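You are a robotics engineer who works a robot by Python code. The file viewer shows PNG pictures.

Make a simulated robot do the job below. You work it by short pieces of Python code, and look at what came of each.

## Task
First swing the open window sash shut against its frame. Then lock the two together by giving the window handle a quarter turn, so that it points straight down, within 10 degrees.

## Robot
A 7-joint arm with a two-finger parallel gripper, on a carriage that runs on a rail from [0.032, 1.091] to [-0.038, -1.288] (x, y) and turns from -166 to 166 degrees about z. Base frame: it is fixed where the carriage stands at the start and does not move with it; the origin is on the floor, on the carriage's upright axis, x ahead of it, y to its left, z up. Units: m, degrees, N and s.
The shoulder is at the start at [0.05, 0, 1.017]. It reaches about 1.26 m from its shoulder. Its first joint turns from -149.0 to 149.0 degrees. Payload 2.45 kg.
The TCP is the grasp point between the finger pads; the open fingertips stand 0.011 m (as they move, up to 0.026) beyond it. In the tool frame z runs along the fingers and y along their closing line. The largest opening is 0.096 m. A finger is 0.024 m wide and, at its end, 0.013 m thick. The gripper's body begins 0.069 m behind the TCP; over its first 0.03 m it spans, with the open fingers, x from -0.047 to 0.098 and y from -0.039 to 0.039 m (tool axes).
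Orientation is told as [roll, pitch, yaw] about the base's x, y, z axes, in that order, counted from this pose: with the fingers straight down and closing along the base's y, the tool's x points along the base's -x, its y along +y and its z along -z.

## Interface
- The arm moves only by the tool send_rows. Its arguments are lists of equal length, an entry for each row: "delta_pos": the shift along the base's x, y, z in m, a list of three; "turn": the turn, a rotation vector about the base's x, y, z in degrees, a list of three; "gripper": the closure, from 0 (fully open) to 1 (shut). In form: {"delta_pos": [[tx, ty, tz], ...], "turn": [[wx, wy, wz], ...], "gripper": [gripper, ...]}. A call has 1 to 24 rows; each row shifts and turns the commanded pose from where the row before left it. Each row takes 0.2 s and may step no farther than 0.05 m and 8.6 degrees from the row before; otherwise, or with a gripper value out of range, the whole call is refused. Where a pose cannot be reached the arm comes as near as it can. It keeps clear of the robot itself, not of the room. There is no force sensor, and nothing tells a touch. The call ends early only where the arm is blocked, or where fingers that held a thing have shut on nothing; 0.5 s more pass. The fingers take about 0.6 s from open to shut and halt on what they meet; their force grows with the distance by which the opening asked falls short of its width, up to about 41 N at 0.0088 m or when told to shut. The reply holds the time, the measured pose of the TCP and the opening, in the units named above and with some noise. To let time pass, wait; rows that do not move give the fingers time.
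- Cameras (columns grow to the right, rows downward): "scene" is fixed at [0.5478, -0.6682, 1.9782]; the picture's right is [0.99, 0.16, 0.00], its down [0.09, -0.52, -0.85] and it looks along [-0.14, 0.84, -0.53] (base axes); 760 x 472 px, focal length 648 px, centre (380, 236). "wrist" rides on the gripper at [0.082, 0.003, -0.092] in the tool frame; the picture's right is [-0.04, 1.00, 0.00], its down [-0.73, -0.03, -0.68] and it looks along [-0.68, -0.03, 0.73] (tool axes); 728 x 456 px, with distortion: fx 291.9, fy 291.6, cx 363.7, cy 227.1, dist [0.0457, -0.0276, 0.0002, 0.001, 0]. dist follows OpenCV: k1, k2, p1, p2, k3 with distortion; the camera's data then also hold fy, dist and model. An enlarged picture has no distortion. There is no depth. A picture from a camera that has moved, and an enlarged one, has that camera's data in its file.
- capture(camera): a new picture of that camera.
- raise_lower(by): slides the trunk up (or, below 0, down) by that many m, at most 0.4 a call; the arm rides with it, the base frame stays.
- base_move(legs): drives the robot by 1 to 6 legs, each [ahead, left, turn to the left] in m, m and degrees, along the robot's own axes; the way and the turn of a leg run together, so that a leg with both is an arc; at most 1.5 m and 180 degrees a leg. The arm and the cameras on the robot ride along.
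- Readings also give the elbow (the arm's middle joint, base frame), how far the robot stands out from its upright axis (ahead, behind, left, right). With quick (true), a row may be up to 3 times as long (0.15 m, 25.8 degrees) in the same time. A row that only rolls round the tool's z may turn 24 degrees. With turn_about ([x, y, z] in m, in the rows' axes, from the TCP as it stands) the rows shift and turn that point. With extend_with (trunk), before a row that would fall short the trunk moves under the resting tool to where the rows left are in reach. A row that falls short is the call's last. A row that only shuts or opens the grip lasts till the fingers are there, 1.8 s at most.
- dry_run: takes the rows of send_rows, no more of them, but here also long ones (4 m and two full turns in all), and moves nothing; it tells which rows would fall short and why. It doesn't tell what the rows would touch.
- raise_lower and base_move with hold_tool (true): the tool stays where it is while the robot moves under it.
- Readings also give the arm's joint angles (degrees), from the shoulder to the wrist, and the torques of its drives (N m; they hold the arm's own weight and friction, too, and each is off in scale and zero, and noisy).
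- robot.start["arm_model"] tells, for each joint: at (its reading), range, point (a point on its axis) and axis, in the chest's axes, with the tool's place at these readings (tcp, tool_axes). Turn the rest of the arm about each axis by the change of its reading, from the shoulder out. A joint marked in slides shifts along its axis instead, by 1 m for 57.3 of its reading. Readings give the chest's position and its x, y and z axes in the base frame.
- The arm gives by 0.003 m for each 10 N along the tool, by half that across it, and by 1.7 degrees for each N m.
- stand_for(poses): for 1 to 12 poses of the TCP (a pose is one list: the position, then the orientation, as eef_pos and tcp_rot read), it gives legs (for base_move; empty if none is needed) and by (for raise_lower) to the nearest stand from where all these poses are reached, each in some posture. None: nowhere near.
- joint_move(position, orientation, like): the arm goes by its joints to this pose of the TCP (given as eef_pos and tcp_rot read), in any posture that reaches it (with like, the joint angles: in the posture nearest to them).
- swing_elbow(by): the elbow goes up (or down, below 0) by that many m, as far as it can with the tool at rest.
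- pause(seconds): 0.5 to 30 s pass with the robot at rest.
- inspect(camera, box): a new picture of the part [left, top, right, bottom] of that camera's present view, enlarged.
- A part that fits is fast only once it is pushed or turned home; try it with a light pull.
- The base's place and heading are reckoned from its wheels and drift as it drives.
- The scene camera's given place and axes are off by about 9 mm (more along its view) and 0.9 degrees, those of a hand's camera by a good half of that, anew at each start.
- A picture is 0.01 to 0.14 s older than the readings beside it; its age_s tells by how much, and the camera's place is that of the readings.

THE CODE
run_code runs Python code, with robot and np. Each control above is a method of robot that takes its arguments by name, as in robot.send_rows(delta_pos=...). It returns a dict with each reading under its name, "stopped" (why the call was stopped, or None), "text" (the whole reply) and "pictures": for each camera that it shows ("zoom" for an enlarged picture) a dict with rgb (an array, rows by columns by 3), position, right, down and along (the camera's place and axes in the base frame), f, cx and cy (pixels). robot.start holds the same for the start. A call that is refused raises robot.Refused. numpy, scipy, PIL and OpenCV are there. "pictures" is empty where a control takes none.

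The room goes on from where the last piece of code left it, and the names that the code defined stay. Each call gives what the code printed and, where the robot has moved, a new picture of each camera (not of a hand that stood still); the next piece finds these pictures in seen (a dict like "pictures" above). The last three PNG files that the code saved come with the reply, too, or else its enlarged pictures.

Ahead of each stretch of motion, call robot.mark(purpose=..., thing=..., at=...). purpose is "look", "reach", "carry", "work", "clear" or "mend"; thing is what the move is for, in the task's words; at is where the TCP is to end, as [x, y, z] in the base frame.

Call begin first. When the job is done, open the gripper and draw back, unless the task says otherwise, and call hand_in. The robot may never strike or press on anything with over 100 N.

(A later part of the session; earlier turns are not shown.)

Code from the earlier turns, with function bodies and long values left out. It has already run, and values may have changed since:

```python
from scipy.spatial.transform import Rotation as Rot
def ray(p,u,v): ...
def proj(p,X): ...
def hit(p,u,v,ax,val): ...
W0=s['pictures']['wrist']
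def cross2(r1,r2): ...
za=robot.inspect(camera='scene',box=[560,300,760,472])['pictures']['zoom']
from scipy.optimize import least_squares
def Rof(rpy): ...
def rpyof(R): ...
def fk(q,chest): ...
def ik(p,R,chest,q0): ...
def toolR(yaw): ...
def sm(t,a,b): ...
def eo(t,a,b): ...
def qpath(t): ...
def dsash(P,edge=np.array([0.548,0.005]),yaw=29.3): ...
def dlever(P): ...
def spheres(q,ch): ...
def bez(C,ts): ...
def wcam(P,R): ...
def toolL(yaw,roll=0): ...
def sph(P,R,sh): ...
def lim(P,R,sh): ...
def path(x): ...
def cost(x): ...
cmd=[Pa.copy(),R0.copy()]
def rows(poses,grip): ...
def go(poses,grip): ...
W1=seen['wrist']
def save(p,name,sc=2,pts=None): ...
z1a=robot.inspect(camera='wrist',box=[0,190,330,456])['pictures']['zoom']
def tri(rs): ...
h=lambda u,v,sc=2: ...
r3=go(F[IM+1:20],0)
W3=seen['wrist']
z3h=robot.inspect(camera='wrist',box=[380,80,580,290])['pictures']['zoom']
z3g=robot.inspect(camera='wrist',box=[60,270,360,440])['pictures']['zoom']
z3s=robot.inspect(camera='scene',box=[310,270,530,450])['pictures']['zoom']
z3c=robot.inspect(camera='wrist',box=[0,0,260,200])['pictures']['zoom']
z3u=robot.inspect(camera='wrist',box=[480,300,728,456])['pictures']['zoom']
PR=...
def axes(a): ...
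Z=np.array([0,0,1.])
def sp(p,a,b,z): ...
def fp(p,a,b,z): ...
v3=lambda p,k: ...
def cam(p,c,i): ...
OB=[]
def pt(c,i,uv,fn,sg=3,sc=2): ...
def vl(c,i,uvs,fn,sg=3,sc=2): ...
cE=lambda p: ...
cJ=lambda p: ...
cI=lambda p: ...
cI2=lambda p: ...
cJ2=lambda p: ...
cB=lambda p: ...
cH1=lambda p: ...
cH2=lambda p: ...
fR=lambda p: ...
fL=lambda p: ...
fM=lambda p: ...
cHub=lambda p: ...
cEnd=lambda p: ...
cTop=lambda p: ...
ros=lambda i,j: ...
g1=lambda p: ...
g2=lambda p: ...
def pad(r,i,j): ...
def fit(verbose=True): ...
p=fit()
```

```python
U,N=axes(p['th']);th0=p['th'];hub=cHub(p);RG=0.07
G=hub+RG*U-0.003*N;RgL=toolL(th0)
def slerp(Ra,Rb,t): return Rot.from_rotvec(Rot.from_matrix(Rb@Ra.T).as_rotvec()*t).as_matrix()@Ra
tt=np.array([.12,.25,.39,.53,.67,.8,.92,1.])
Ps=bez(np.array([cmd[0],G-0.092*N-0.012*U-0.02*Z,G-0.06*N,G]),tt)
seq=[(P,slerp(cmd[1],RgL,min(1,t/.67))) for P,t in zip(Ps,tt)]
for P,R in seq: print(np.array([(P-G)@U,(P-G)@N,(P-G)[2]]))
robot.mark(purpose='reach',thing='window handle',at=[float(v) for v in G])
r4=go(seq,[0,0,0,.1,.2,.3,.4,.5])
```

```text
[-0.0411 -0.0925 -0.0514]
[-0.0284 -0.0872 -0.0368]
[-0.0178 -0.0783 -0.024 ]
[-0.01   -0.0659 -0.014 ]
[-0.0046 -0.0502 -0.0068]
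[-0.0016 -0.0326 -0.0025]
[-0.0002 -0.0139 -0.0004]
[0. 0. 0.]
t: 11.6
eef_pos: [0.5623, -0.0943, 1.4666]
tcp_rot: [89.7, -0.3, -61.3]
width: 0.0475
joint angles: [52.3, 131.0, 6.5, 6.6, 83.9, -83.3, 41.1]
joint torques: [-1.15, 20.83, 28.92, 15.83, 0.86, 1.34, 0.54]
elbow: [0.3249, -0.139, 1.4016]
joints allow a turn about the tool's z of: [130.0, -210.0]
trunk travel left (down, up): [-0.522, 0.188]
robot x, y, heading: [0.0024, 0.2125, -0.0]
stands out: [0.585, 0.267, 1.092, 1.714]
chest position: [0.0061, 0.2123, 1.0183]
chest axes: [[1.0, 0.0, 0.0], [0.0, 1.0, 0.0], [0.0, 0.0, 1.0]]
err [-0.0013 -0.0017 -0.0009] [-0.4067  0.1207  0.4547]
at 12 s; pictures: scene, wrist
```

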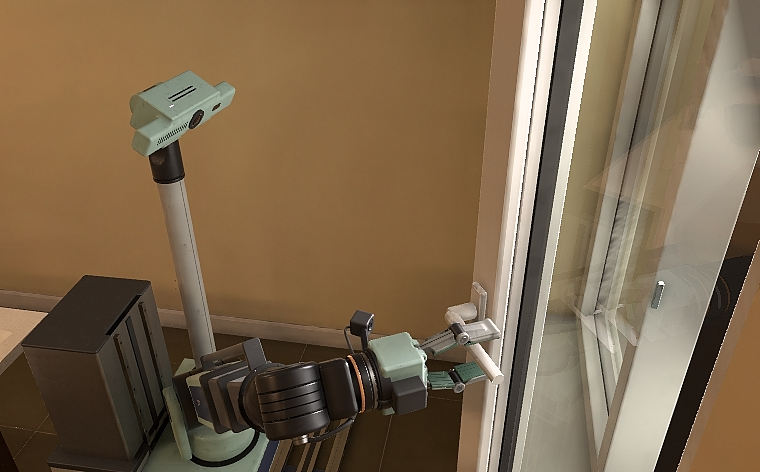

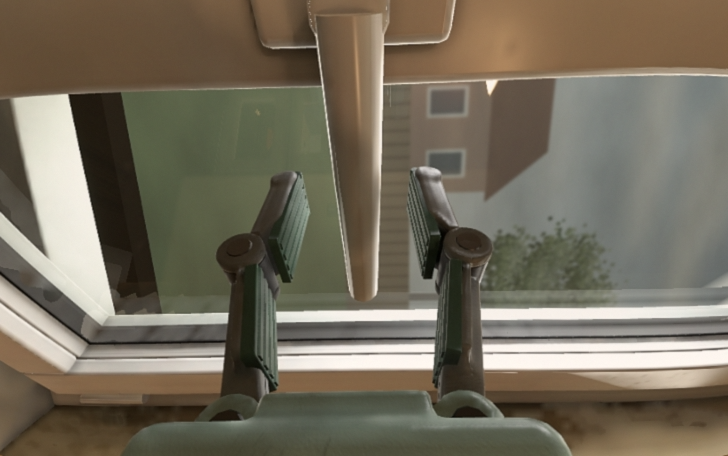

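```python
S4=seen['scene'];W4=seen['wrist']
def ov(c,i,name,pts,sc=2):
    C=cam(p,c,i);C['rgb']=c['rgb'];save(C,name,sc,pts)
z4g=robot.inspect(camera='wrist',box=[20,320,220,445])['pictures']['zoom'];ov(z4g,4,'z4g.png',[f(p) for f in (cB,cH1,cH2,fR,cI2)])
ov(W4,4,'w4.png',[f(p) for f in (cEnd,cTop,ros(1,1),ros(1,-1))])
z4s=robot.inspect(camera='scene',box=[380,270,560,410])['pictures']['zoom'];ov(z4s,None,'z4s.png',[cEnd(p),cHub(p)])
print(proj(cam(p,z4g,4),[f(p) for f in (cB,cH1,cH2,fR,cI2)])*2)
```

```text
[[373.0188 500.2953]
 [525.1893 518.1491]
 [951.1964 515.0913]
 [329.3181 577.5012]
 [438.6784 365.439 ]]
at 12 s; pictures: z4g.png, w4.png, z4s.png
```

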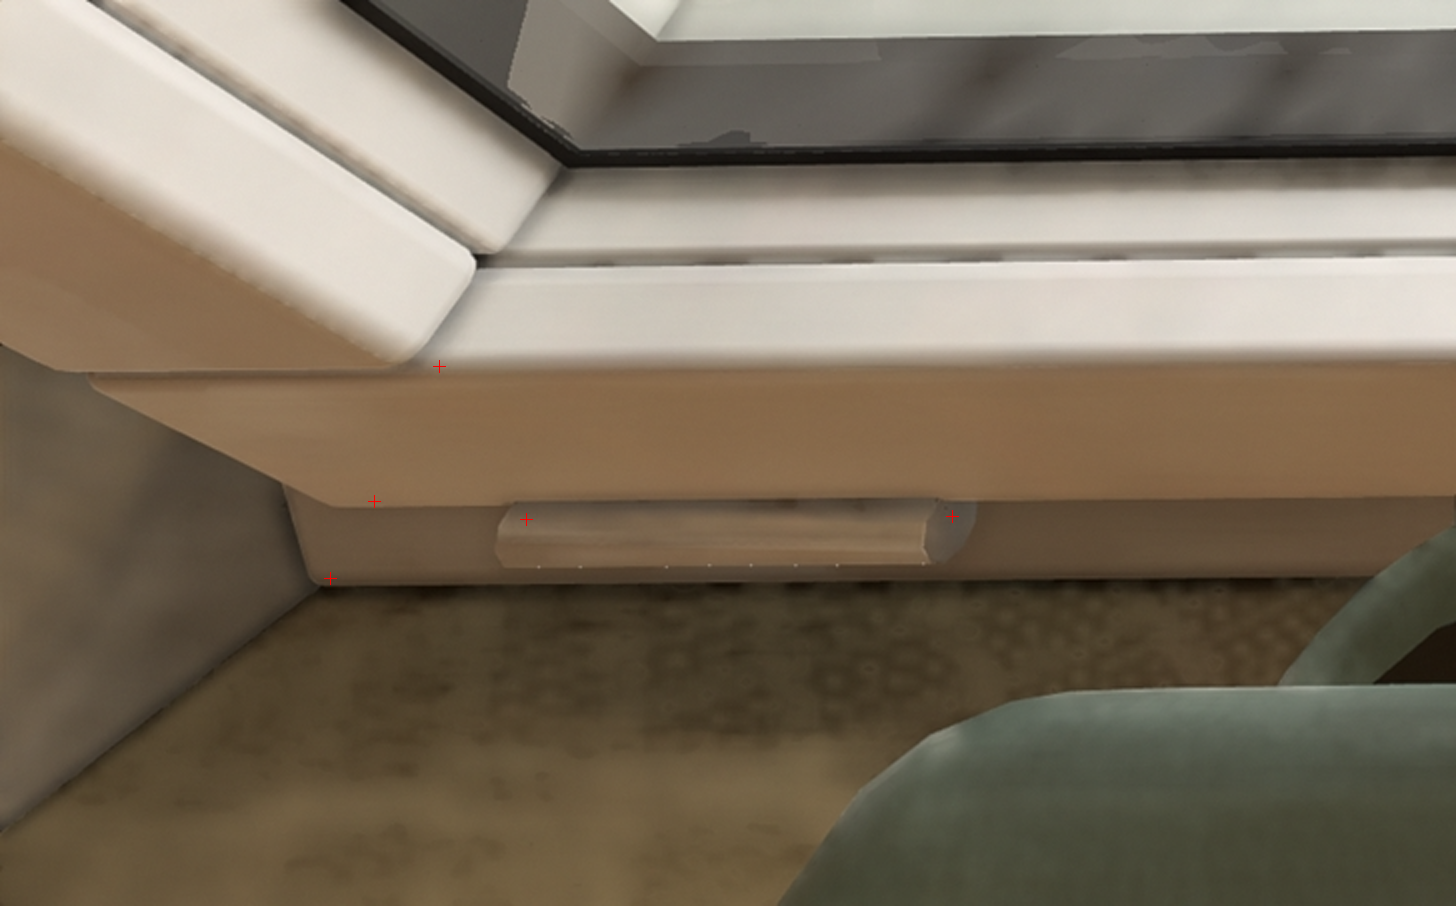

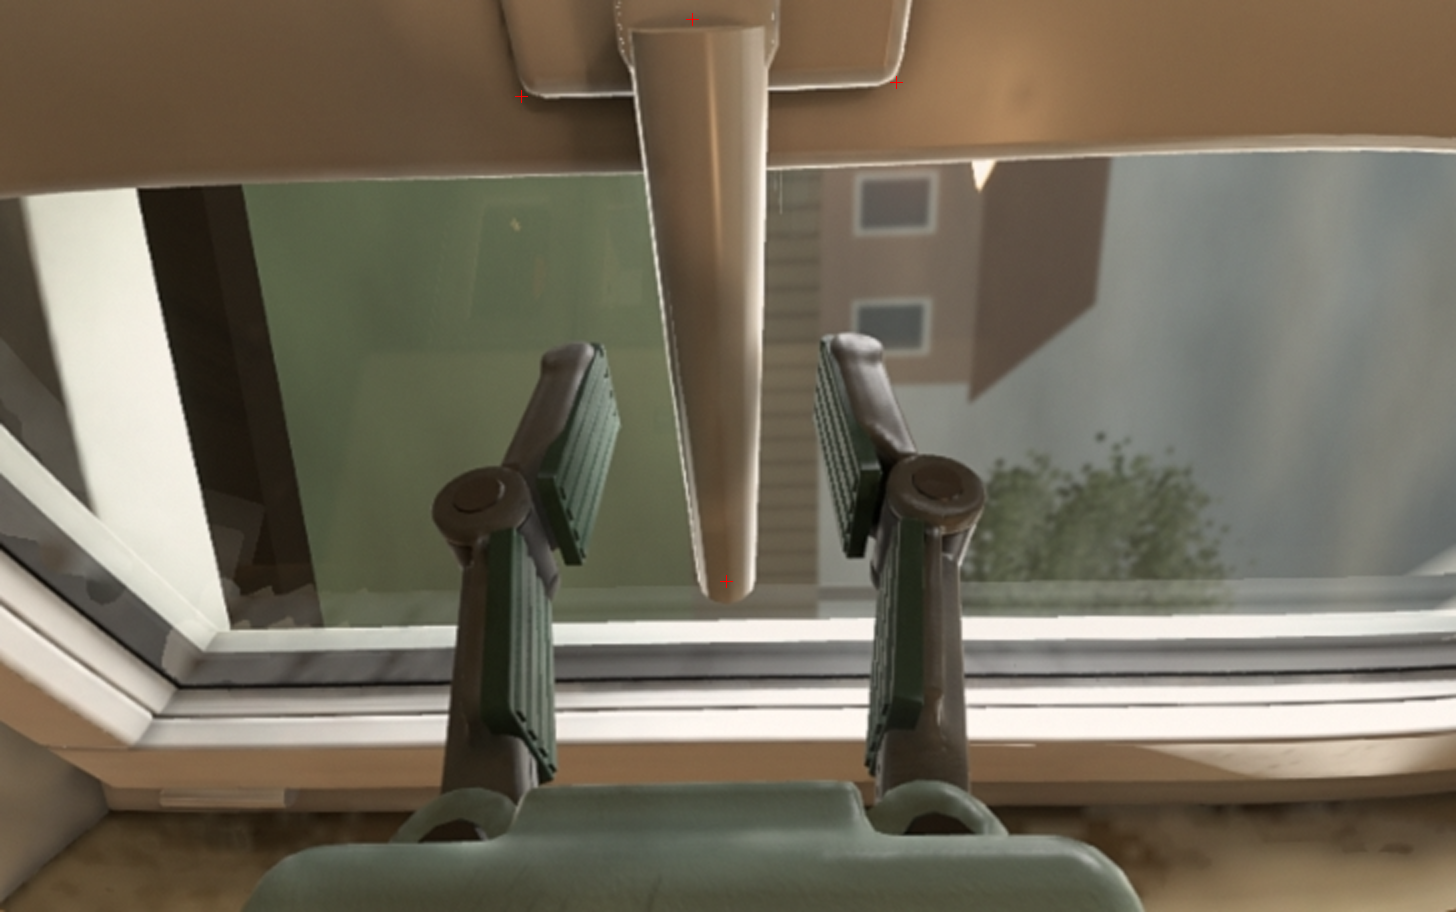

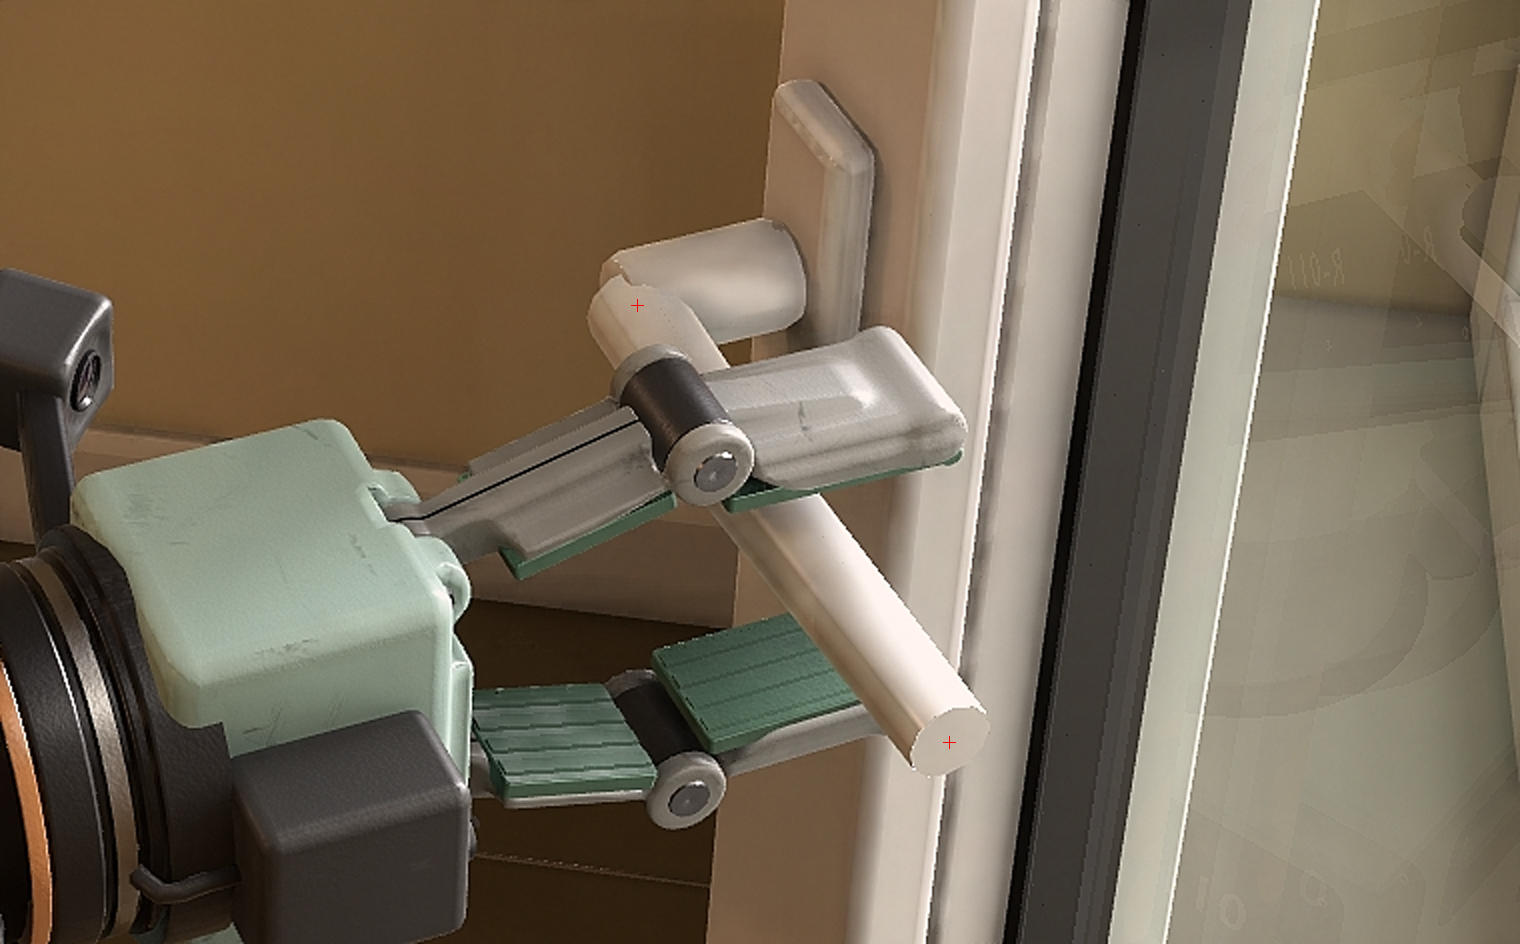

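```python
for uv,fn,sg in [((330,507),cB,5),((72,374),cJ2,6),((408,368),cI2,7),((318,586),fR,5),((950,525),cH2,5),((524,530),cH1,6)]: pt(z4g,4,uv,fn,sg)
vl(z4g,4,[(1440,496)],cB,4);vl(z4g,4,[(1440,360)],cI2,5)
pt(W4,4,(727,585),cEnd,3);pt(W4,4,(524,99),ros(1,-1),4);pt(W4,4,(898,85),ros(1,1),4);pt(W4,4,(697,20),cTop,5)
vl(W4,4,[(150,188),(620,173),(1100,156)],cJ,3)
p=fit();print('hub',cHub(p),'end',cEnd(p),'hinge',cH1(p),'cB',cB(p),'hinge in frame',[(cH1(p)-fM(p))@a for a in axes(p['ph'])])
robot.mark(purpose='reach',thing='window handle',at=[float(v) for v in G])
r5=go([tuple(cmd)],1)
```

```text
{'Ex': (0.5563, 0.0012), 'Ey': (0.0169, 0.0009), 'th': (28.0645, 0.1988), 'zb': (1.0727, 0.0015), 'W': (0.4146, 0.0019), 'sw': (0.0606, 0.0005), 'rw': (0.0569, 0.0009), 'ah': (0.0301, 0.0006), 'zh': (1.4677, 0.0006), 'd': (0.0422, 0.001), 'L': (0.1207, 0.0009), 'aH': (-0.0008, 0.0026), 'bH': (-0.0039, 0.0009), 'zH1': (1.1113, 0.0025), 'zH2': (1.1908, 0.002), 'Mx': (0.788, 0.0019), 'My': (0.0548, 0.0014), 'ph': (-1.734, 0.2792), 'zs': (1.0332, 0.002), 'fR': (0.4442, 0.0024), 'fL': (0.4901, 0.0044), 'zf': (1.0825, 0.0023), 'rt': (0.0106, 0.001), 'rww': (0.014, 0.0003), 'rh': (0.0341, 0.0004), 'pw': (0.0122, 0.0004), 'pz': (0.0098, 0.001), 'py': (0.0483, 0.0003), 'dt': (0.0043, 0.0017), 'g1x': (0.8661, 0.0061), 'g1y': (0.4892, 0.0062), 'g1z': (1.0833, 0.0032), 'g2y': (0.1045, 0.003), 'wtx': (0.003, 0.0005), 'wrx': (0.2555, 0.1896), 'stx': (-0.0047, 0.0039), 'srx': (0.4355, 0.3111), 'wty': (-0.0023, 0.0008), 'wry': (0.2826, 0.1263), 'sty': (0.004, 0.0044), 'sry': (0.3035, 0.2847), 'wtz': (0.0031, 0.0011), 'wrz': (-0.0932, 0.0862), 'stz': (-0.0027, 0.0046), 'srz': (0.4601, 0.2573)}
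[[1.1, 1.0], [0.1, -1.0], [0.1, -0.4], [-0.5, 1.5], [0.1, -2.4], [-0.3, -0.9], [0.7, 0.3], [0.3, 0.2], [-1.1, 0.7], [0.4], [0.6], [-1.0], [-0.1], [0.0, 0.0], [0.2, 0.3], [-0.8, -0.3], [0.1, -0.2], [0.1, 0.5], [-1.1], [0.8], [0.4, -0.0], [-0.7, -0.4], [-1.0, -0.4], [-0.6], [-0.2], [-0.2, 0.2], [0.1, 1.0], [0.4], [-0.9], [1.7], [0.0], [0.4], [-0.7], [0.8], [0.8], [-0.2], [0.2], [-0.7, 0.7], [-0.1, -0.8], [0.9, -0.3], [0.8, 0.4], [-0.0, 0.2], [0.8, 0.1], [-0.4, 1.0], [0.2, -1.1], [3.4, -1.1], [-0.5, -0.2], [-0.2, -0.6], [-0.5, 0.6], [-0.0], [0.7], [0.7], [-0.7], [0.9, 0.2], [-0.2, -0.5], [-0.1, -0.1], [0.6, -0.3], [-0.2, 0.4], [-0.2, -0.4], [-0.0, 0.1], [1.3, 0.1], [-0.1, -0.2], [-0.1, 0.3], [-0.0, -0.1], [-0.2, -0.1], [-0.2, -0.4], [-0.6], [-0.0], [-0.2, -0.6], [-0.2, -0.3], [-0.1, -0.1], [-0.4, -0.0], [0.2], [-0.3], [-0.2]]
hub [ 0.5333 -0.0295  1.4677] end [ 0.5901 -0.136   1.4677] hinge [ 0.7476 -0.3501  1.1113] cB [ 0.7514 -0.3489  1.0727] hinge in frame [np.float64(0.40596002552497634), np.float64(-0.028120266122763384)]
t: 12.3
eef_pos: [0.564, -0.0943, 1.4677]
tcp_rot: [89.9, -0.2, -61.3]
width: 0.016
joint angles: [52.3, 131.0, 6.5, 6.6, 84.0, -83.2, 41.1]
joint torques: [-0.95, 17.99, 26.75, 13.54, 0.27, 0.55, 0.46]
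elbow: [0.3296, -0.1385, 1.4041]
joints allow a turn about the tool's z of: [130.0, -210.0]
trunk travel left (down, up): [-0.522, 0.188]
robot x, y, heading: [0.0025, 0.2125, -0.0]
stands out: [0.586, 0.267, 1.092, 1.714]
chest position: [0.0059, 0.2124, 1.0184]
chest axes: [[1.0, 0.0, 0.0001], [0.0, 1.0, -0.0001], [-0.0001, 0.0001, 1.0]]
err [ 0.0004 -0.0017  0.0002] [-0.2235 -0.0074  0.4553]
at 12 s; pictures: scene, wrist
```

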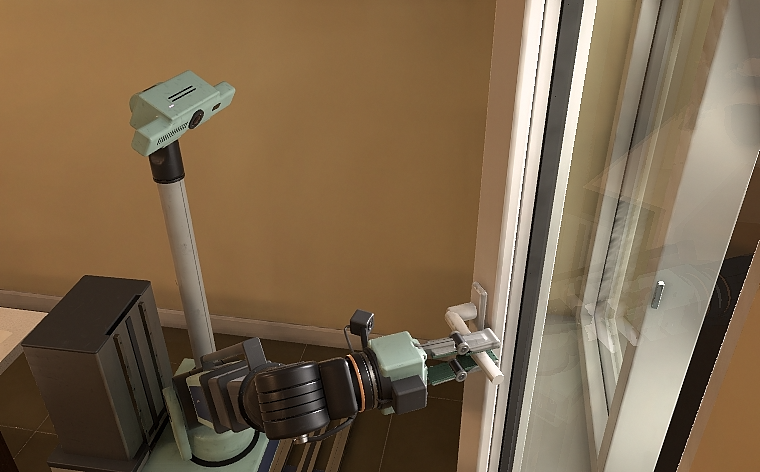

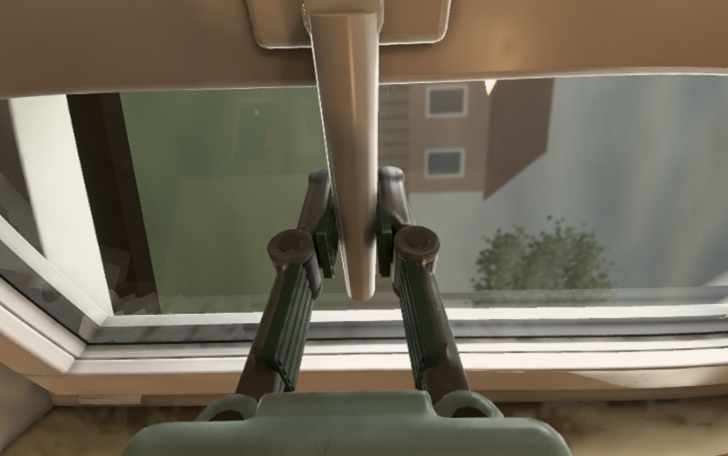

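```python
S5=seen['scene'];W5=seen['wrist']
z5s=robot.inspect(camera='scene',box=[380,270,560,410])['pictures']['zoom']
H=cH1(p);H[2]=G[2];Pg,Rg5=cmd[0].copy(),cmd[1].copy()
def swing(a):
    r=Rot.from_rotvec(-Z*np.radians(a)).as_matrix();return H+r@(Pg-H),r@Rg5
A=p['th']-p['ph'];fr=[.05,.15,.28,.42,.56,.69,.8,.88,.94,.975,1]
robot.mark(purpose='work',thing='window sash',at=[float(v) for v in swing(A)[0]])
r6=go([swing(A*f) for f in fr],1)
```

```text
t: 15.0
eef_pos: [0.7145, -0.0343, 1.4673]
tcp_rot: [90.1, -0.1, -91.8]
width: 0.016
joint angles: [28.6, 131.8, 6.1, 6.2, 37.3, -48.2, 63.2]
joint torques: [0.36, 18.18, 31.35, 18.51, -0.2, 1.48, 0.44]
elbow: [0.4358, 0.0069, 1.401]
joints allow a turn about the tool's z of: [110.0, -230.0]
trunk travel left (down, up): [-0.522, 0.188]
robot x, y, heading: [0.0025, 0.2125, -0.0]
stands out: [0.735, 0.267, 1.092, 1.714]
chest position: [0.0057, 0.2127, 1.0183]
chest axes: [[1.0, 0.0, 0.0004], [0.0, 1.0, -0.0005], [-0.0004, 0.0005, 1.0]]
err [-0.0014  0.001  -0.0002] [-0.1029 -0.097  -0.2459]
at 15 s; pictures: scene, wrist, 033_zoom.png
```

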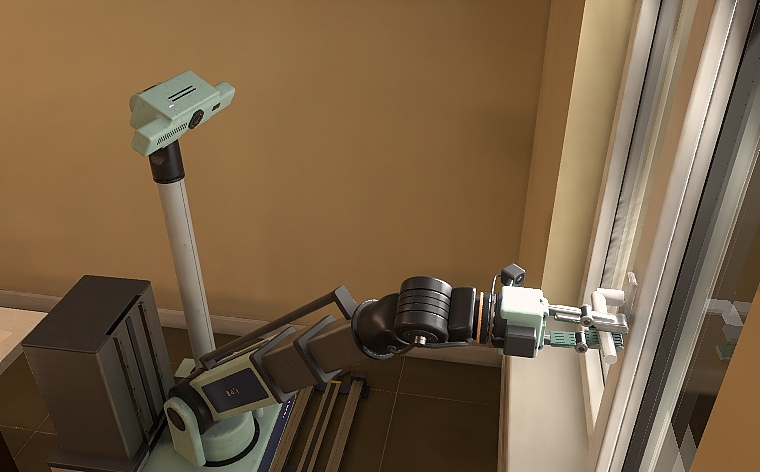

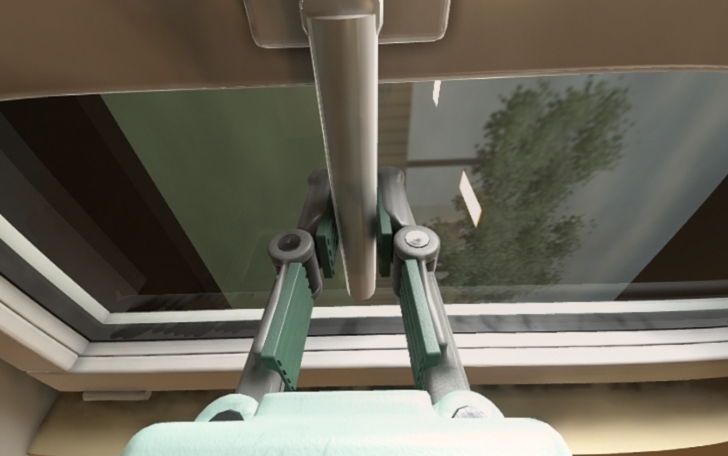

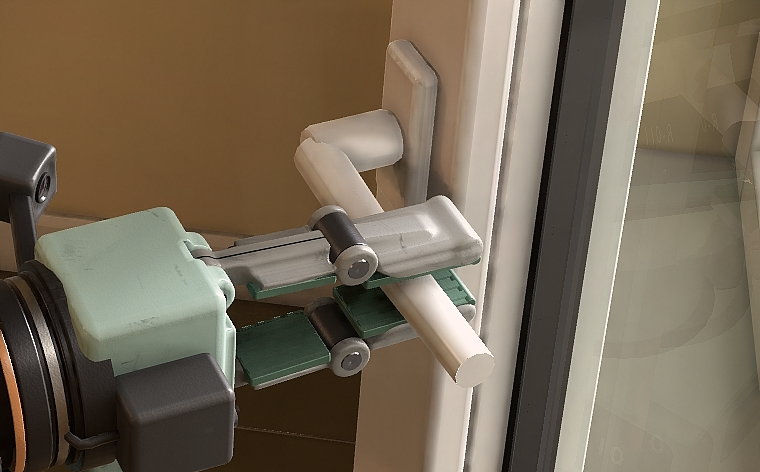

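```python
S6=seen['scene'];W6=seen['wrist']
C=cam(p,z1a,1);U,N=axes(p['th'])
for uv in [(525,58),(600,245)]:
    o,d=ray(C,*h(*uv));X=o+d*((cE(p)-o)@U)/(d@U);print('lip thickness',(X-cE(p))@N)
def sw(X,a): return H+Rot.from_rotvec(-Z*np.radians(a)).as_matrix()@(X-H)
Uf,Nf=axes(p['ph'])
print('face off frame',(sw(cE(p),A)-fM(p))@Nf,(sw(cE(p),A)-fM(p))@Uf)
z6s=robot.inspect(camera='scene',box=[560,255,700,380])['pictures']['zoom'];ov(z6s,None,'z6s.png',[sw(f(p),A) for f in (cEnd,cHub,ros(-1,1),ros(1,1))])
z6g=robot.inspect(camera='wrist',box=[0,320,200,445])['pictures']['zoom'];ov(z6g,6,'z6g.png',[sw(f(p),A) for f in (cB,cH1,cH2,cI2,cJ2)]+[fR(p)])
ov(W6,6,'w6.png',[sw(f(p),A) for f in (cEnd,cTop,ros(1,1),ros(1,-1))])
print(proj(cam(p,z6s,None),[sw(cEnd(p),A),sw(cEnd(p),A-1)])*2+.5)
```

```text
lip thickness 0.017451571742520624
lip thickness 0.017077438576878642
face off frame -0.024209410915658546 -0.007877049314936315
[[617.5741 799.6   ]
 [586.5063 799.0573]]
at 15 s; pictures: z6s.png, z6g.png, w6.png
```

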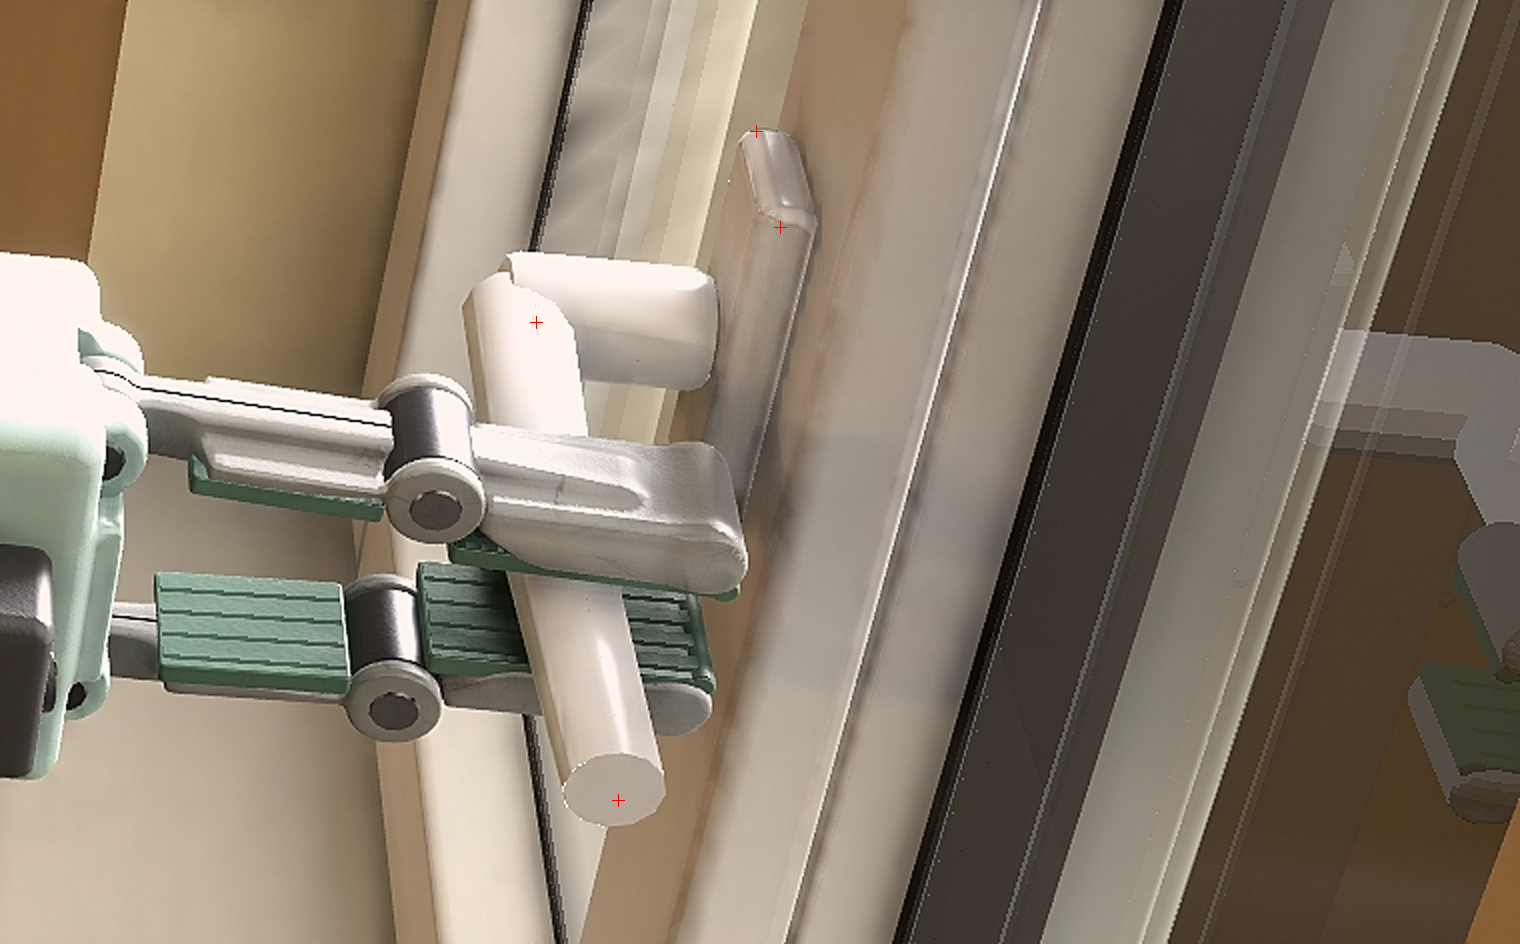

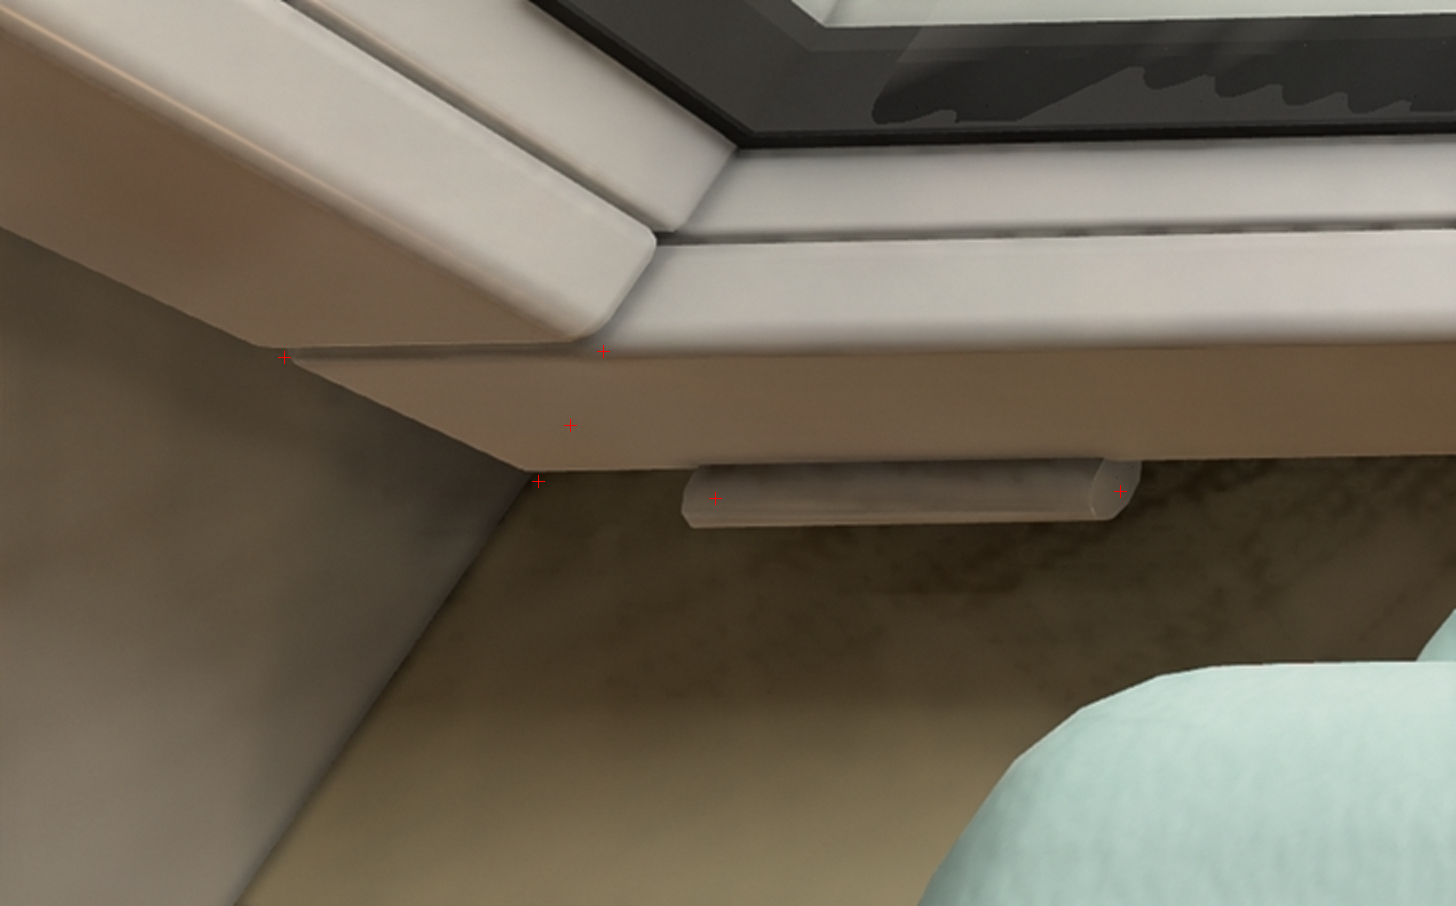

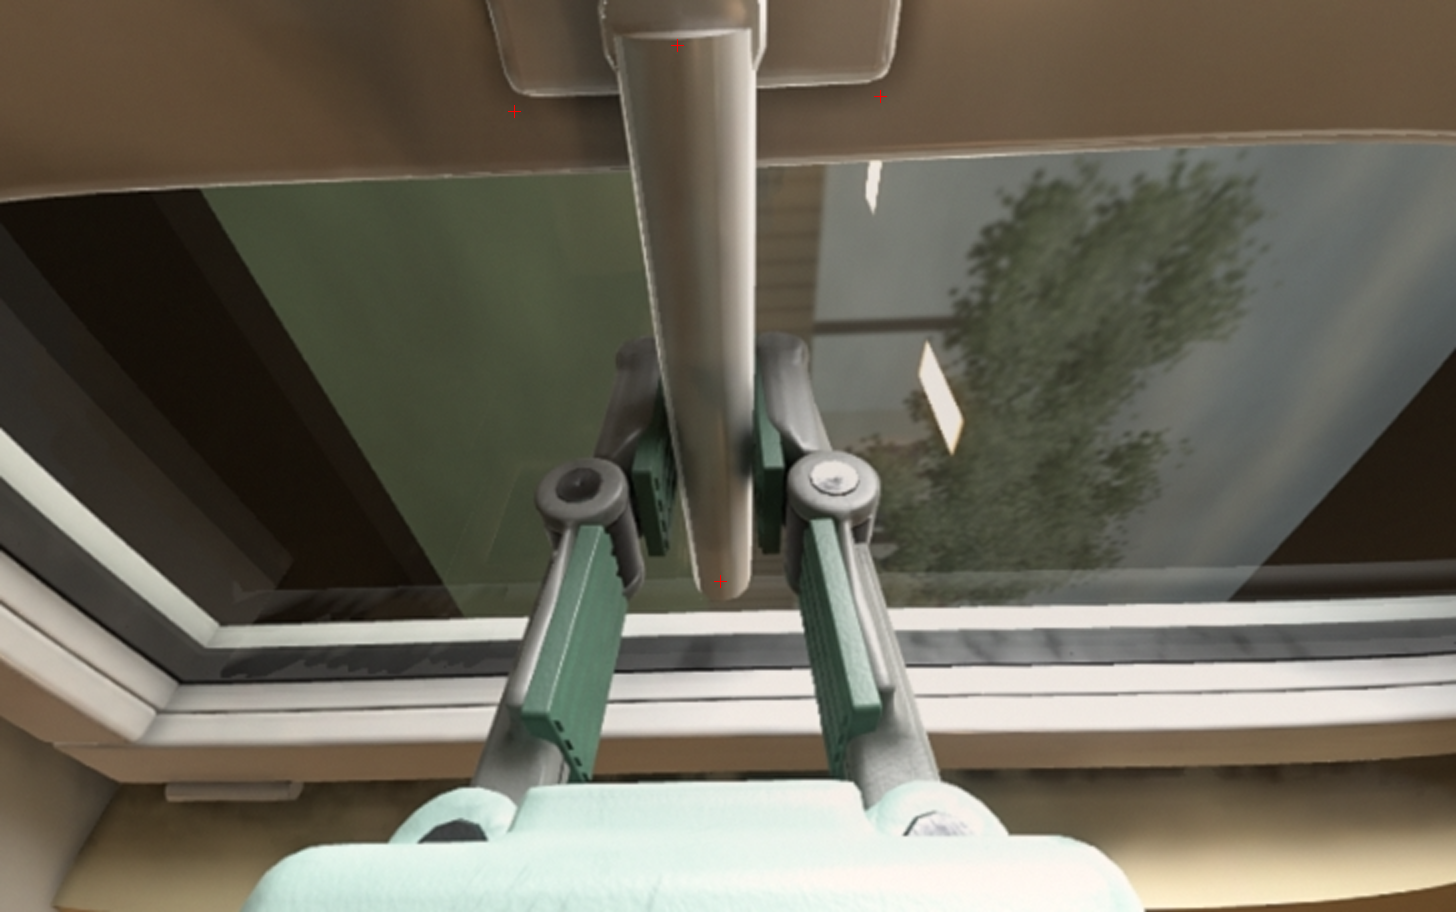

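```python
def jac(r):
    q=np.array(r['joint angles']);c=np.array(r['chest position']);P,R,_=fk(q,c);J=[]
    for i in range(7):
        dq=q.copy();dq[i]+=.01;P2,R2,_=fk(dq,c);J.append(np.r_[P2-P,Rot.from_matrix(R2@R.T).as_rotvec()]/np.radians(.01))
    return np.array(J)
robot.mark(purpose='work',thing='window sash',at=[float(v) for v in swing(A+1.1)[0]])
r7=go([swing(A+.6),swing(A+1.1)],1)
dt=np.array(r7['joint torques'])-r6['joint torques'];print(dt,np.linalg.lstsq(jac(r7),dt,rcond=None)[0])
z7s=robot.inspect(camera='scene',box=[560,255,700,380])['pictures']['zoom'];ov(z7s,None,'z7s.png',[sw(f(p),A) for f in (cEnd,cHub,ros(-1,1),ros(1,1))])
```

```text
t: 15.9
eef_pos: [0.7182, -0.0341, 1.4687]
tcp_rot: [90.0, 0.0, -92.3]
width: 0.016
joint angles: [28.0, 131.6, 6.2, 6.3, 35.9, -47.8, 64.1]
joint torques: [-0.99, 15.97, 35.27, 22.12, -0.28, 2.04, 0.48]
elbow: [0.4365, 0.0051, 1.3993]
joints allow a turn about the tool's z of: [100.0, -230.0]
trunk travel left (down, up): [-0.522, 0.188]
robot x, y, heading: [0.0024, 0.2125, -0.0]
stands out: [0.739, 0.267, 1.092, 1.714]
chest position: [0.0051, 0.2125, 1.0176]
chest axes: [[1.0, -0.0001, 0.0011], [0.0001, 1.0, -0.0005], [-0.0011, 0.0005, 1.0]]
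err [-0.0037  0.0006  0.0012] [0.    0.    0.354]
[-1.35 -2.21  3.92  3.61 -0.08  0.56  0.04] [ 6.3208  0.4901 -0.355   0.0183 -0.5145 -0.5351]
at 16 s; pictures: scene, wrist, z7s.png
```

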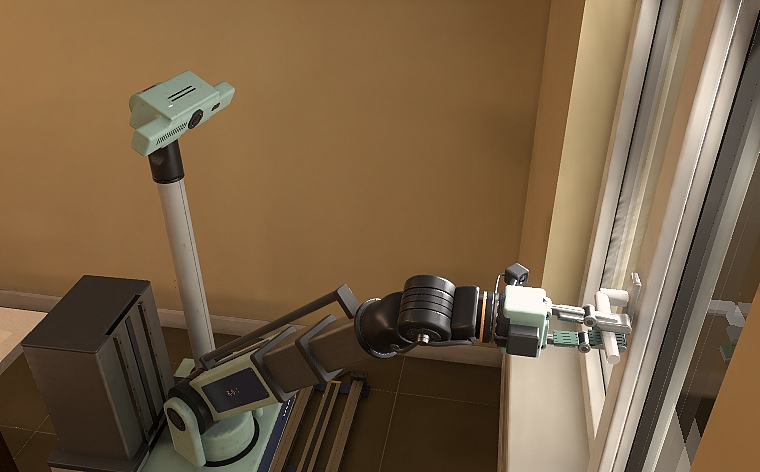

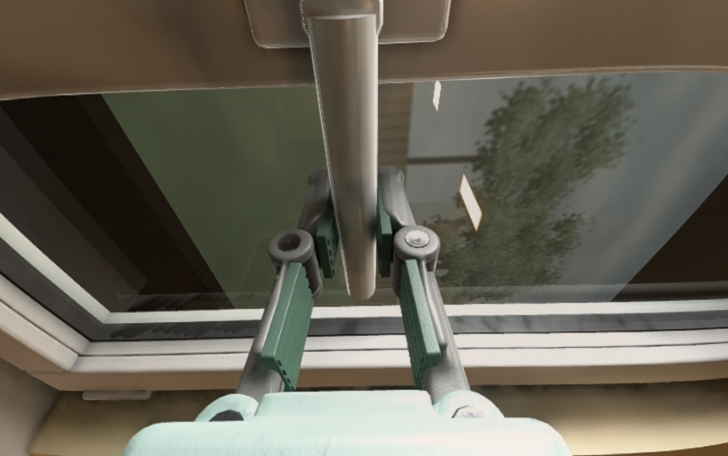

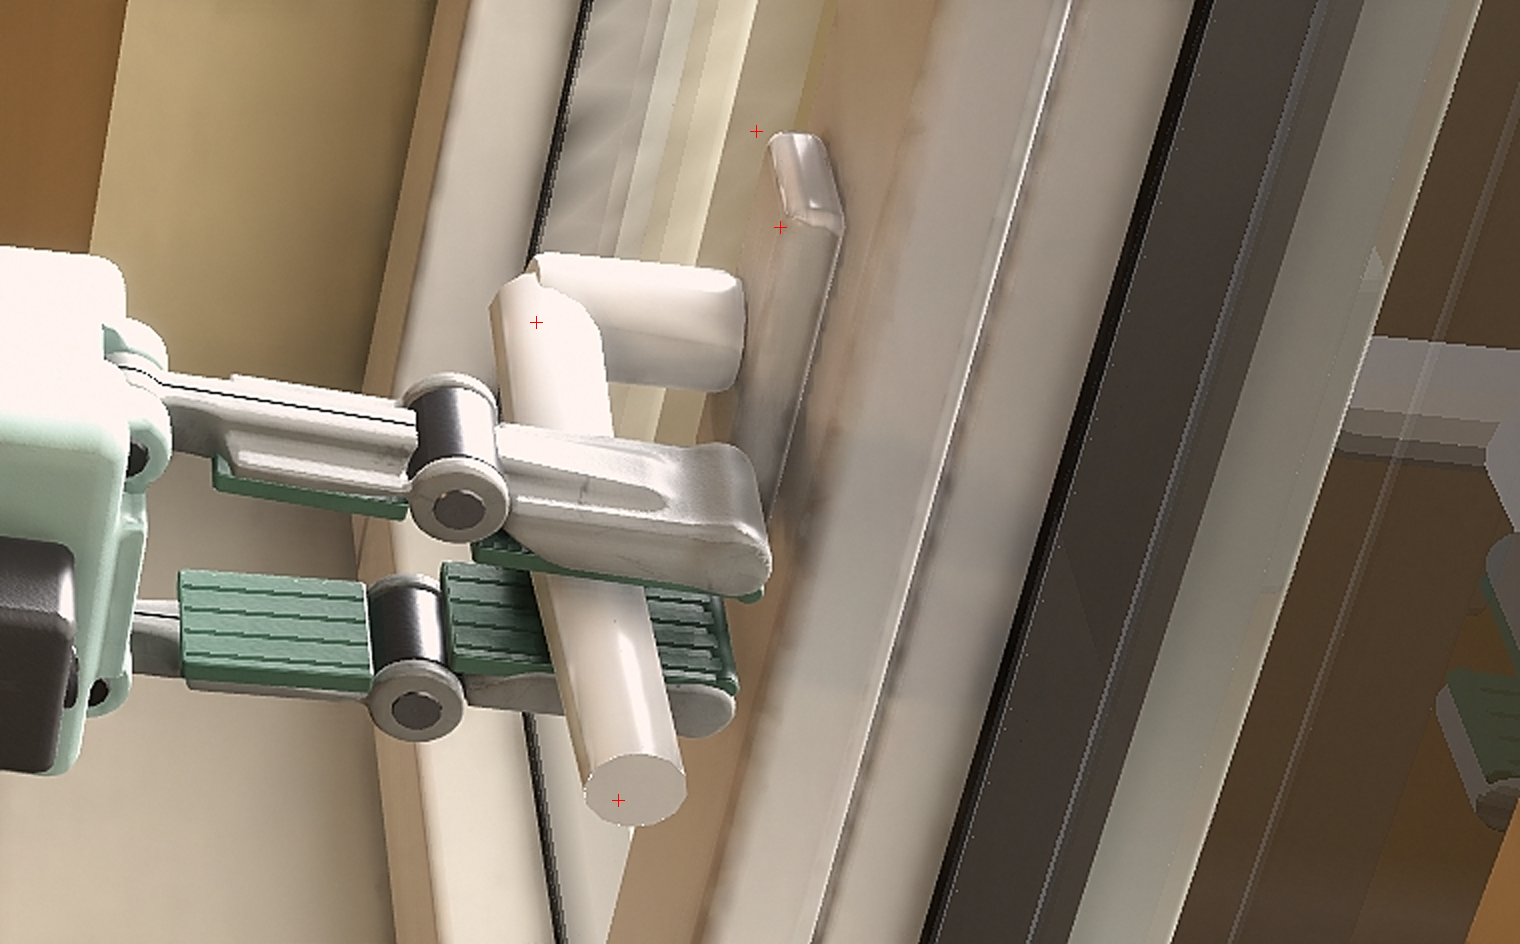

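```python
robot.mark(purpose='work',thing='window sash',at=[float(v) for v in swing(A+1.9)[0]])
r8=go([(swing(A+1.9)[0],swing(A+1.1)[1])],1)
dt=np.array(r8['joint torques'])-r6['joint torques'];print(dt,np.linalg.lstsq(jac(r8),dt,rcond=None)[0])
z8s=robot.inspect(camera='scene',box=[560,255,700,380])['pictures']['zoom'];ov(z8s,None,'z8s.png',[sw(f(p),A) for f in (cEnd,cHub,ros(-1,1),ros(1,1))])
def gasket(z):
    g=z['rgb'].astype(float).mean(2);out=[]
    for v in range(10,120,5):
        u0=int(583-v*0.285);row=g[v,u0-12:u0+45];k=np.argmax(row<70);out.append(u0-12+k-(70-row[k])/(row[k-1]-row[k]))
    return np.mean(out)
print([gasket(z) for z in (z6s,z7s,z8s)])
```

```text
t: 16.4
eef_pos: [0.7182, -0.0341, 1.4687]
tcp_rot: [90.0, 0.0, -92.3]
width: 0.016
joint angles: [27.9, 131.6, 6.2, 6.3, 35.8, -47.6, 64.0]
joint torques: [-3.82, 15.21, 40.74, 27.1, -0.02, 2.16, 0.47]
elbow: [0.4369, 0.0106, 1.4013]
joints allow a turn about the tool's z of: [100.0, -230.0]
trunk travel left (down, up): [-0.522, 0.188]
robot x, y, heading: [0.0024, 0.2125, -0.0]
stands out: [0.739, 0.267, 1.092, 1.714]
chest position: [0.0034, 0.2115, 1.0168]
chest axes: [[1.0, -0.0002, 0.0018], [0.0002, 1.0, -0.0004], [-0.0018, 0.0004, 1.0]]
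err [-0.0081  0.0003  0.0012] [0.    0.    0.354]
[-4.18 -2.97  9.39  8.59  0.18  0.68  0.03] [13.0014  2.668   2.0072  0.0189 -0.2723 -0.7934]
[np.float64(563.6326138364464), np.float64(578.5826598201644), np.float64(578.5878892426999)]
at 16 s; pictures: scene, wrist, z8s.png
```

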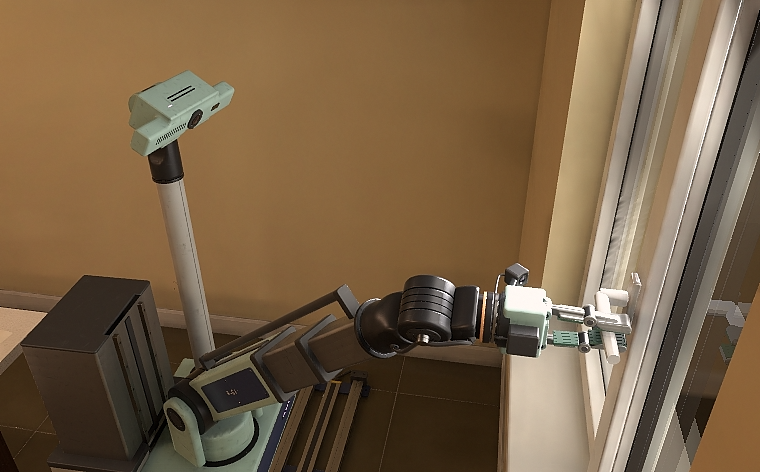

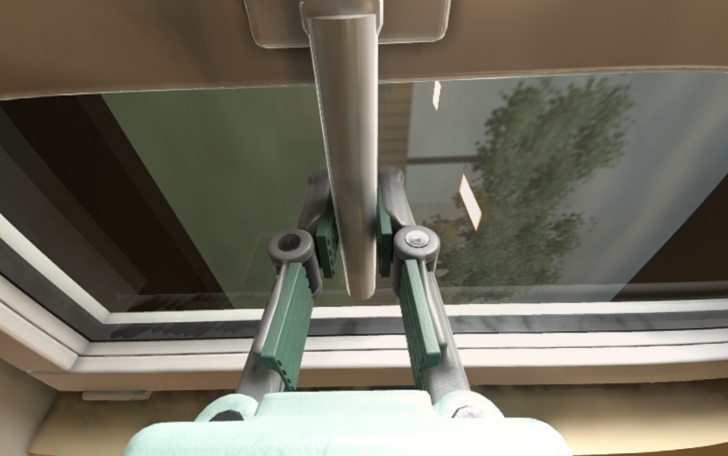

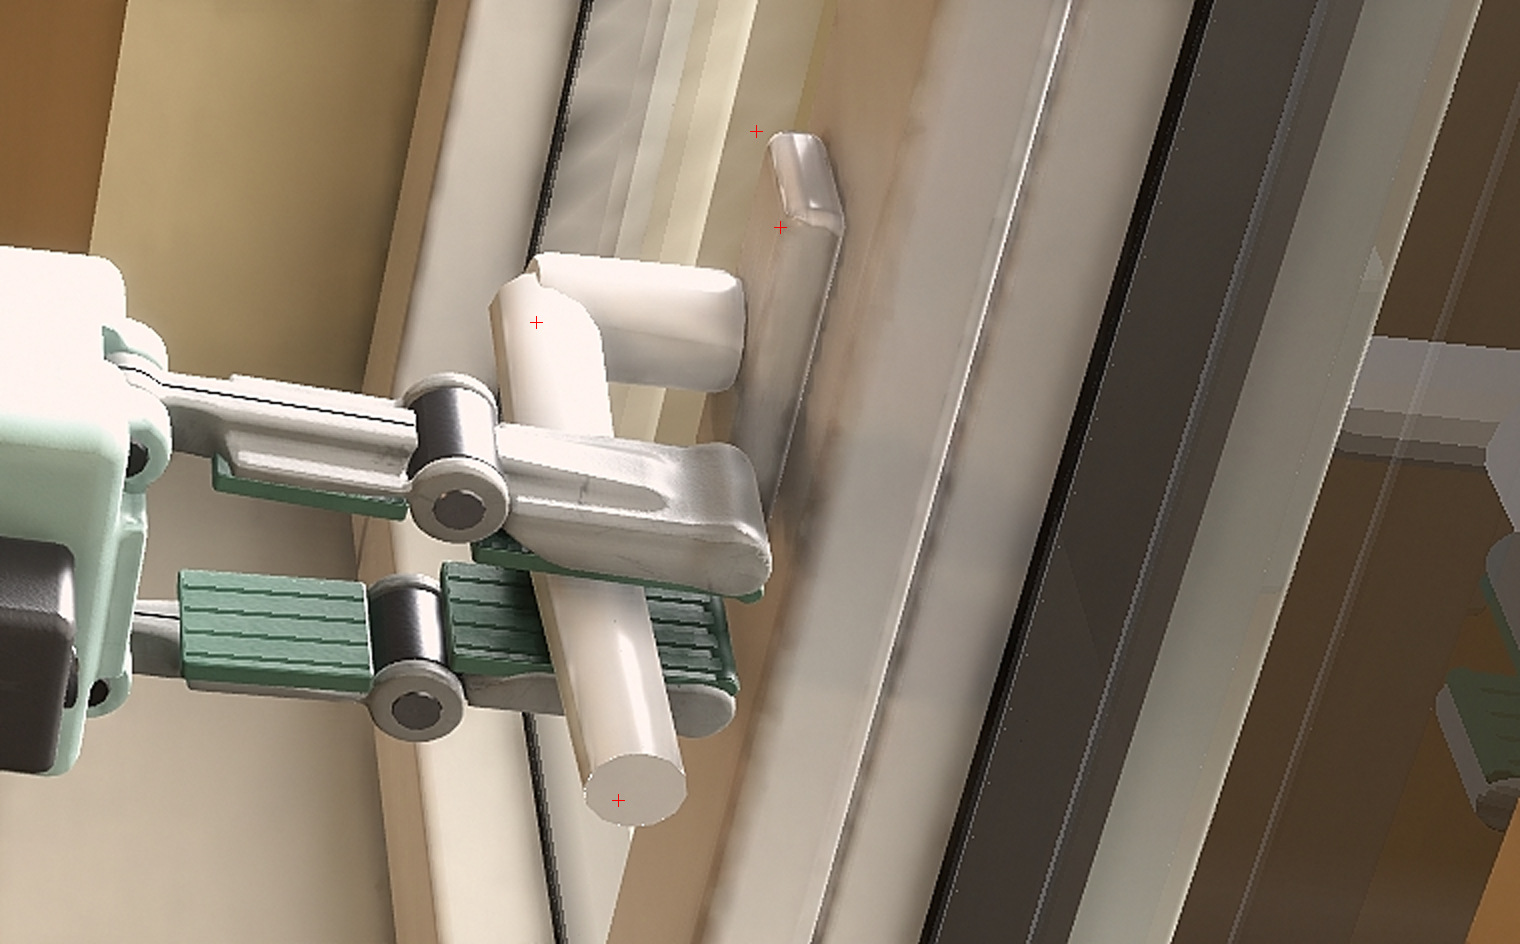

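```python
Ac=A+0.55;Uc,Nc=axes(p['th']-Ac);hubc=sw(cHub(p),Ac)-0.002*Uc+0.0005*Z
Pm=np.array(r8['eef_pos']);rad=(Pm-hubc)@Uc;dep=(Pm-hubc)@Nc;print(hubc,rad,dep)
def turnp(a,push):
    r=Rot.from_rotvec(Nc*np.radians(a)).as_matrix();return hubc+r@(rad*Uc)+(dep+push)*Nc,toolL(p['th']-Ac,a)
an=[3,8,14,21,28,35,42,49,56,63,70,77,83,87.5,90]
seq=[turnp(a,np.interp(a,[0,14,63,90],[.007,.005,.005,.001])) for a in an]
d=robot.dry_run(**rows(seq,1));print(d['text'])
if 'every row is in reach' in d['text']:
    robot.mark(purpose='work',thing='window handle',at=[float(v) for v in seq[-1][0]])
    r9=go(seq,1)
    z9s=robot.inspect(camera='scene',box=[530,255,700,400])['pictures']['zoom'];ov(z9s,None,'z9s.png',[hubc]+[hubc+p['L']*(np.cos(np.radians(a))*Uc-np.sin(np.radians(a))*Z) for a in (80,90,100)])
```

```text
[0.7247 0.0368 1.4682] 0.07114854109778027 -0.003685370086364734
every row is in reach
t: 20.0
eef_pos: [0.7196, 0.0237, 1.3996]
tcp_rot: [93.3, 87.2, -90.3]
width: 0.019
joint angles: [20.8, 128.5, 4.4, 4.5, 26.6, -41.5, 156.5]
joint torques: [-19.88, 16.81, 19.88, 7.53, 4.05, -1.5, 1.69]
elbow: [0.4309, 0.0694, 1.3374]
joints allow a turn about the tool's z of: [10.0, -330.0]
trunk travel left (down, up): [-0.522, 0.188]
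robot x, y, heading: [0.0025, 0.2124, -0.0]
stands out: [0.742, 0.267, 1.092, 1.714]
chest position: [0.0045, 0.2105, 1.0176]
chest axes: [[1.0, -0.0003, 0.0009], [0.0003, 1.0, 0.0025], [-0.0009, -0.0025, 1.0]]
err [-0.0024 -0.0133  0.0026] [-2.8    -0.0175 -1.3157]
at 20 s; pictures: scene, wrist, z9s.png
```

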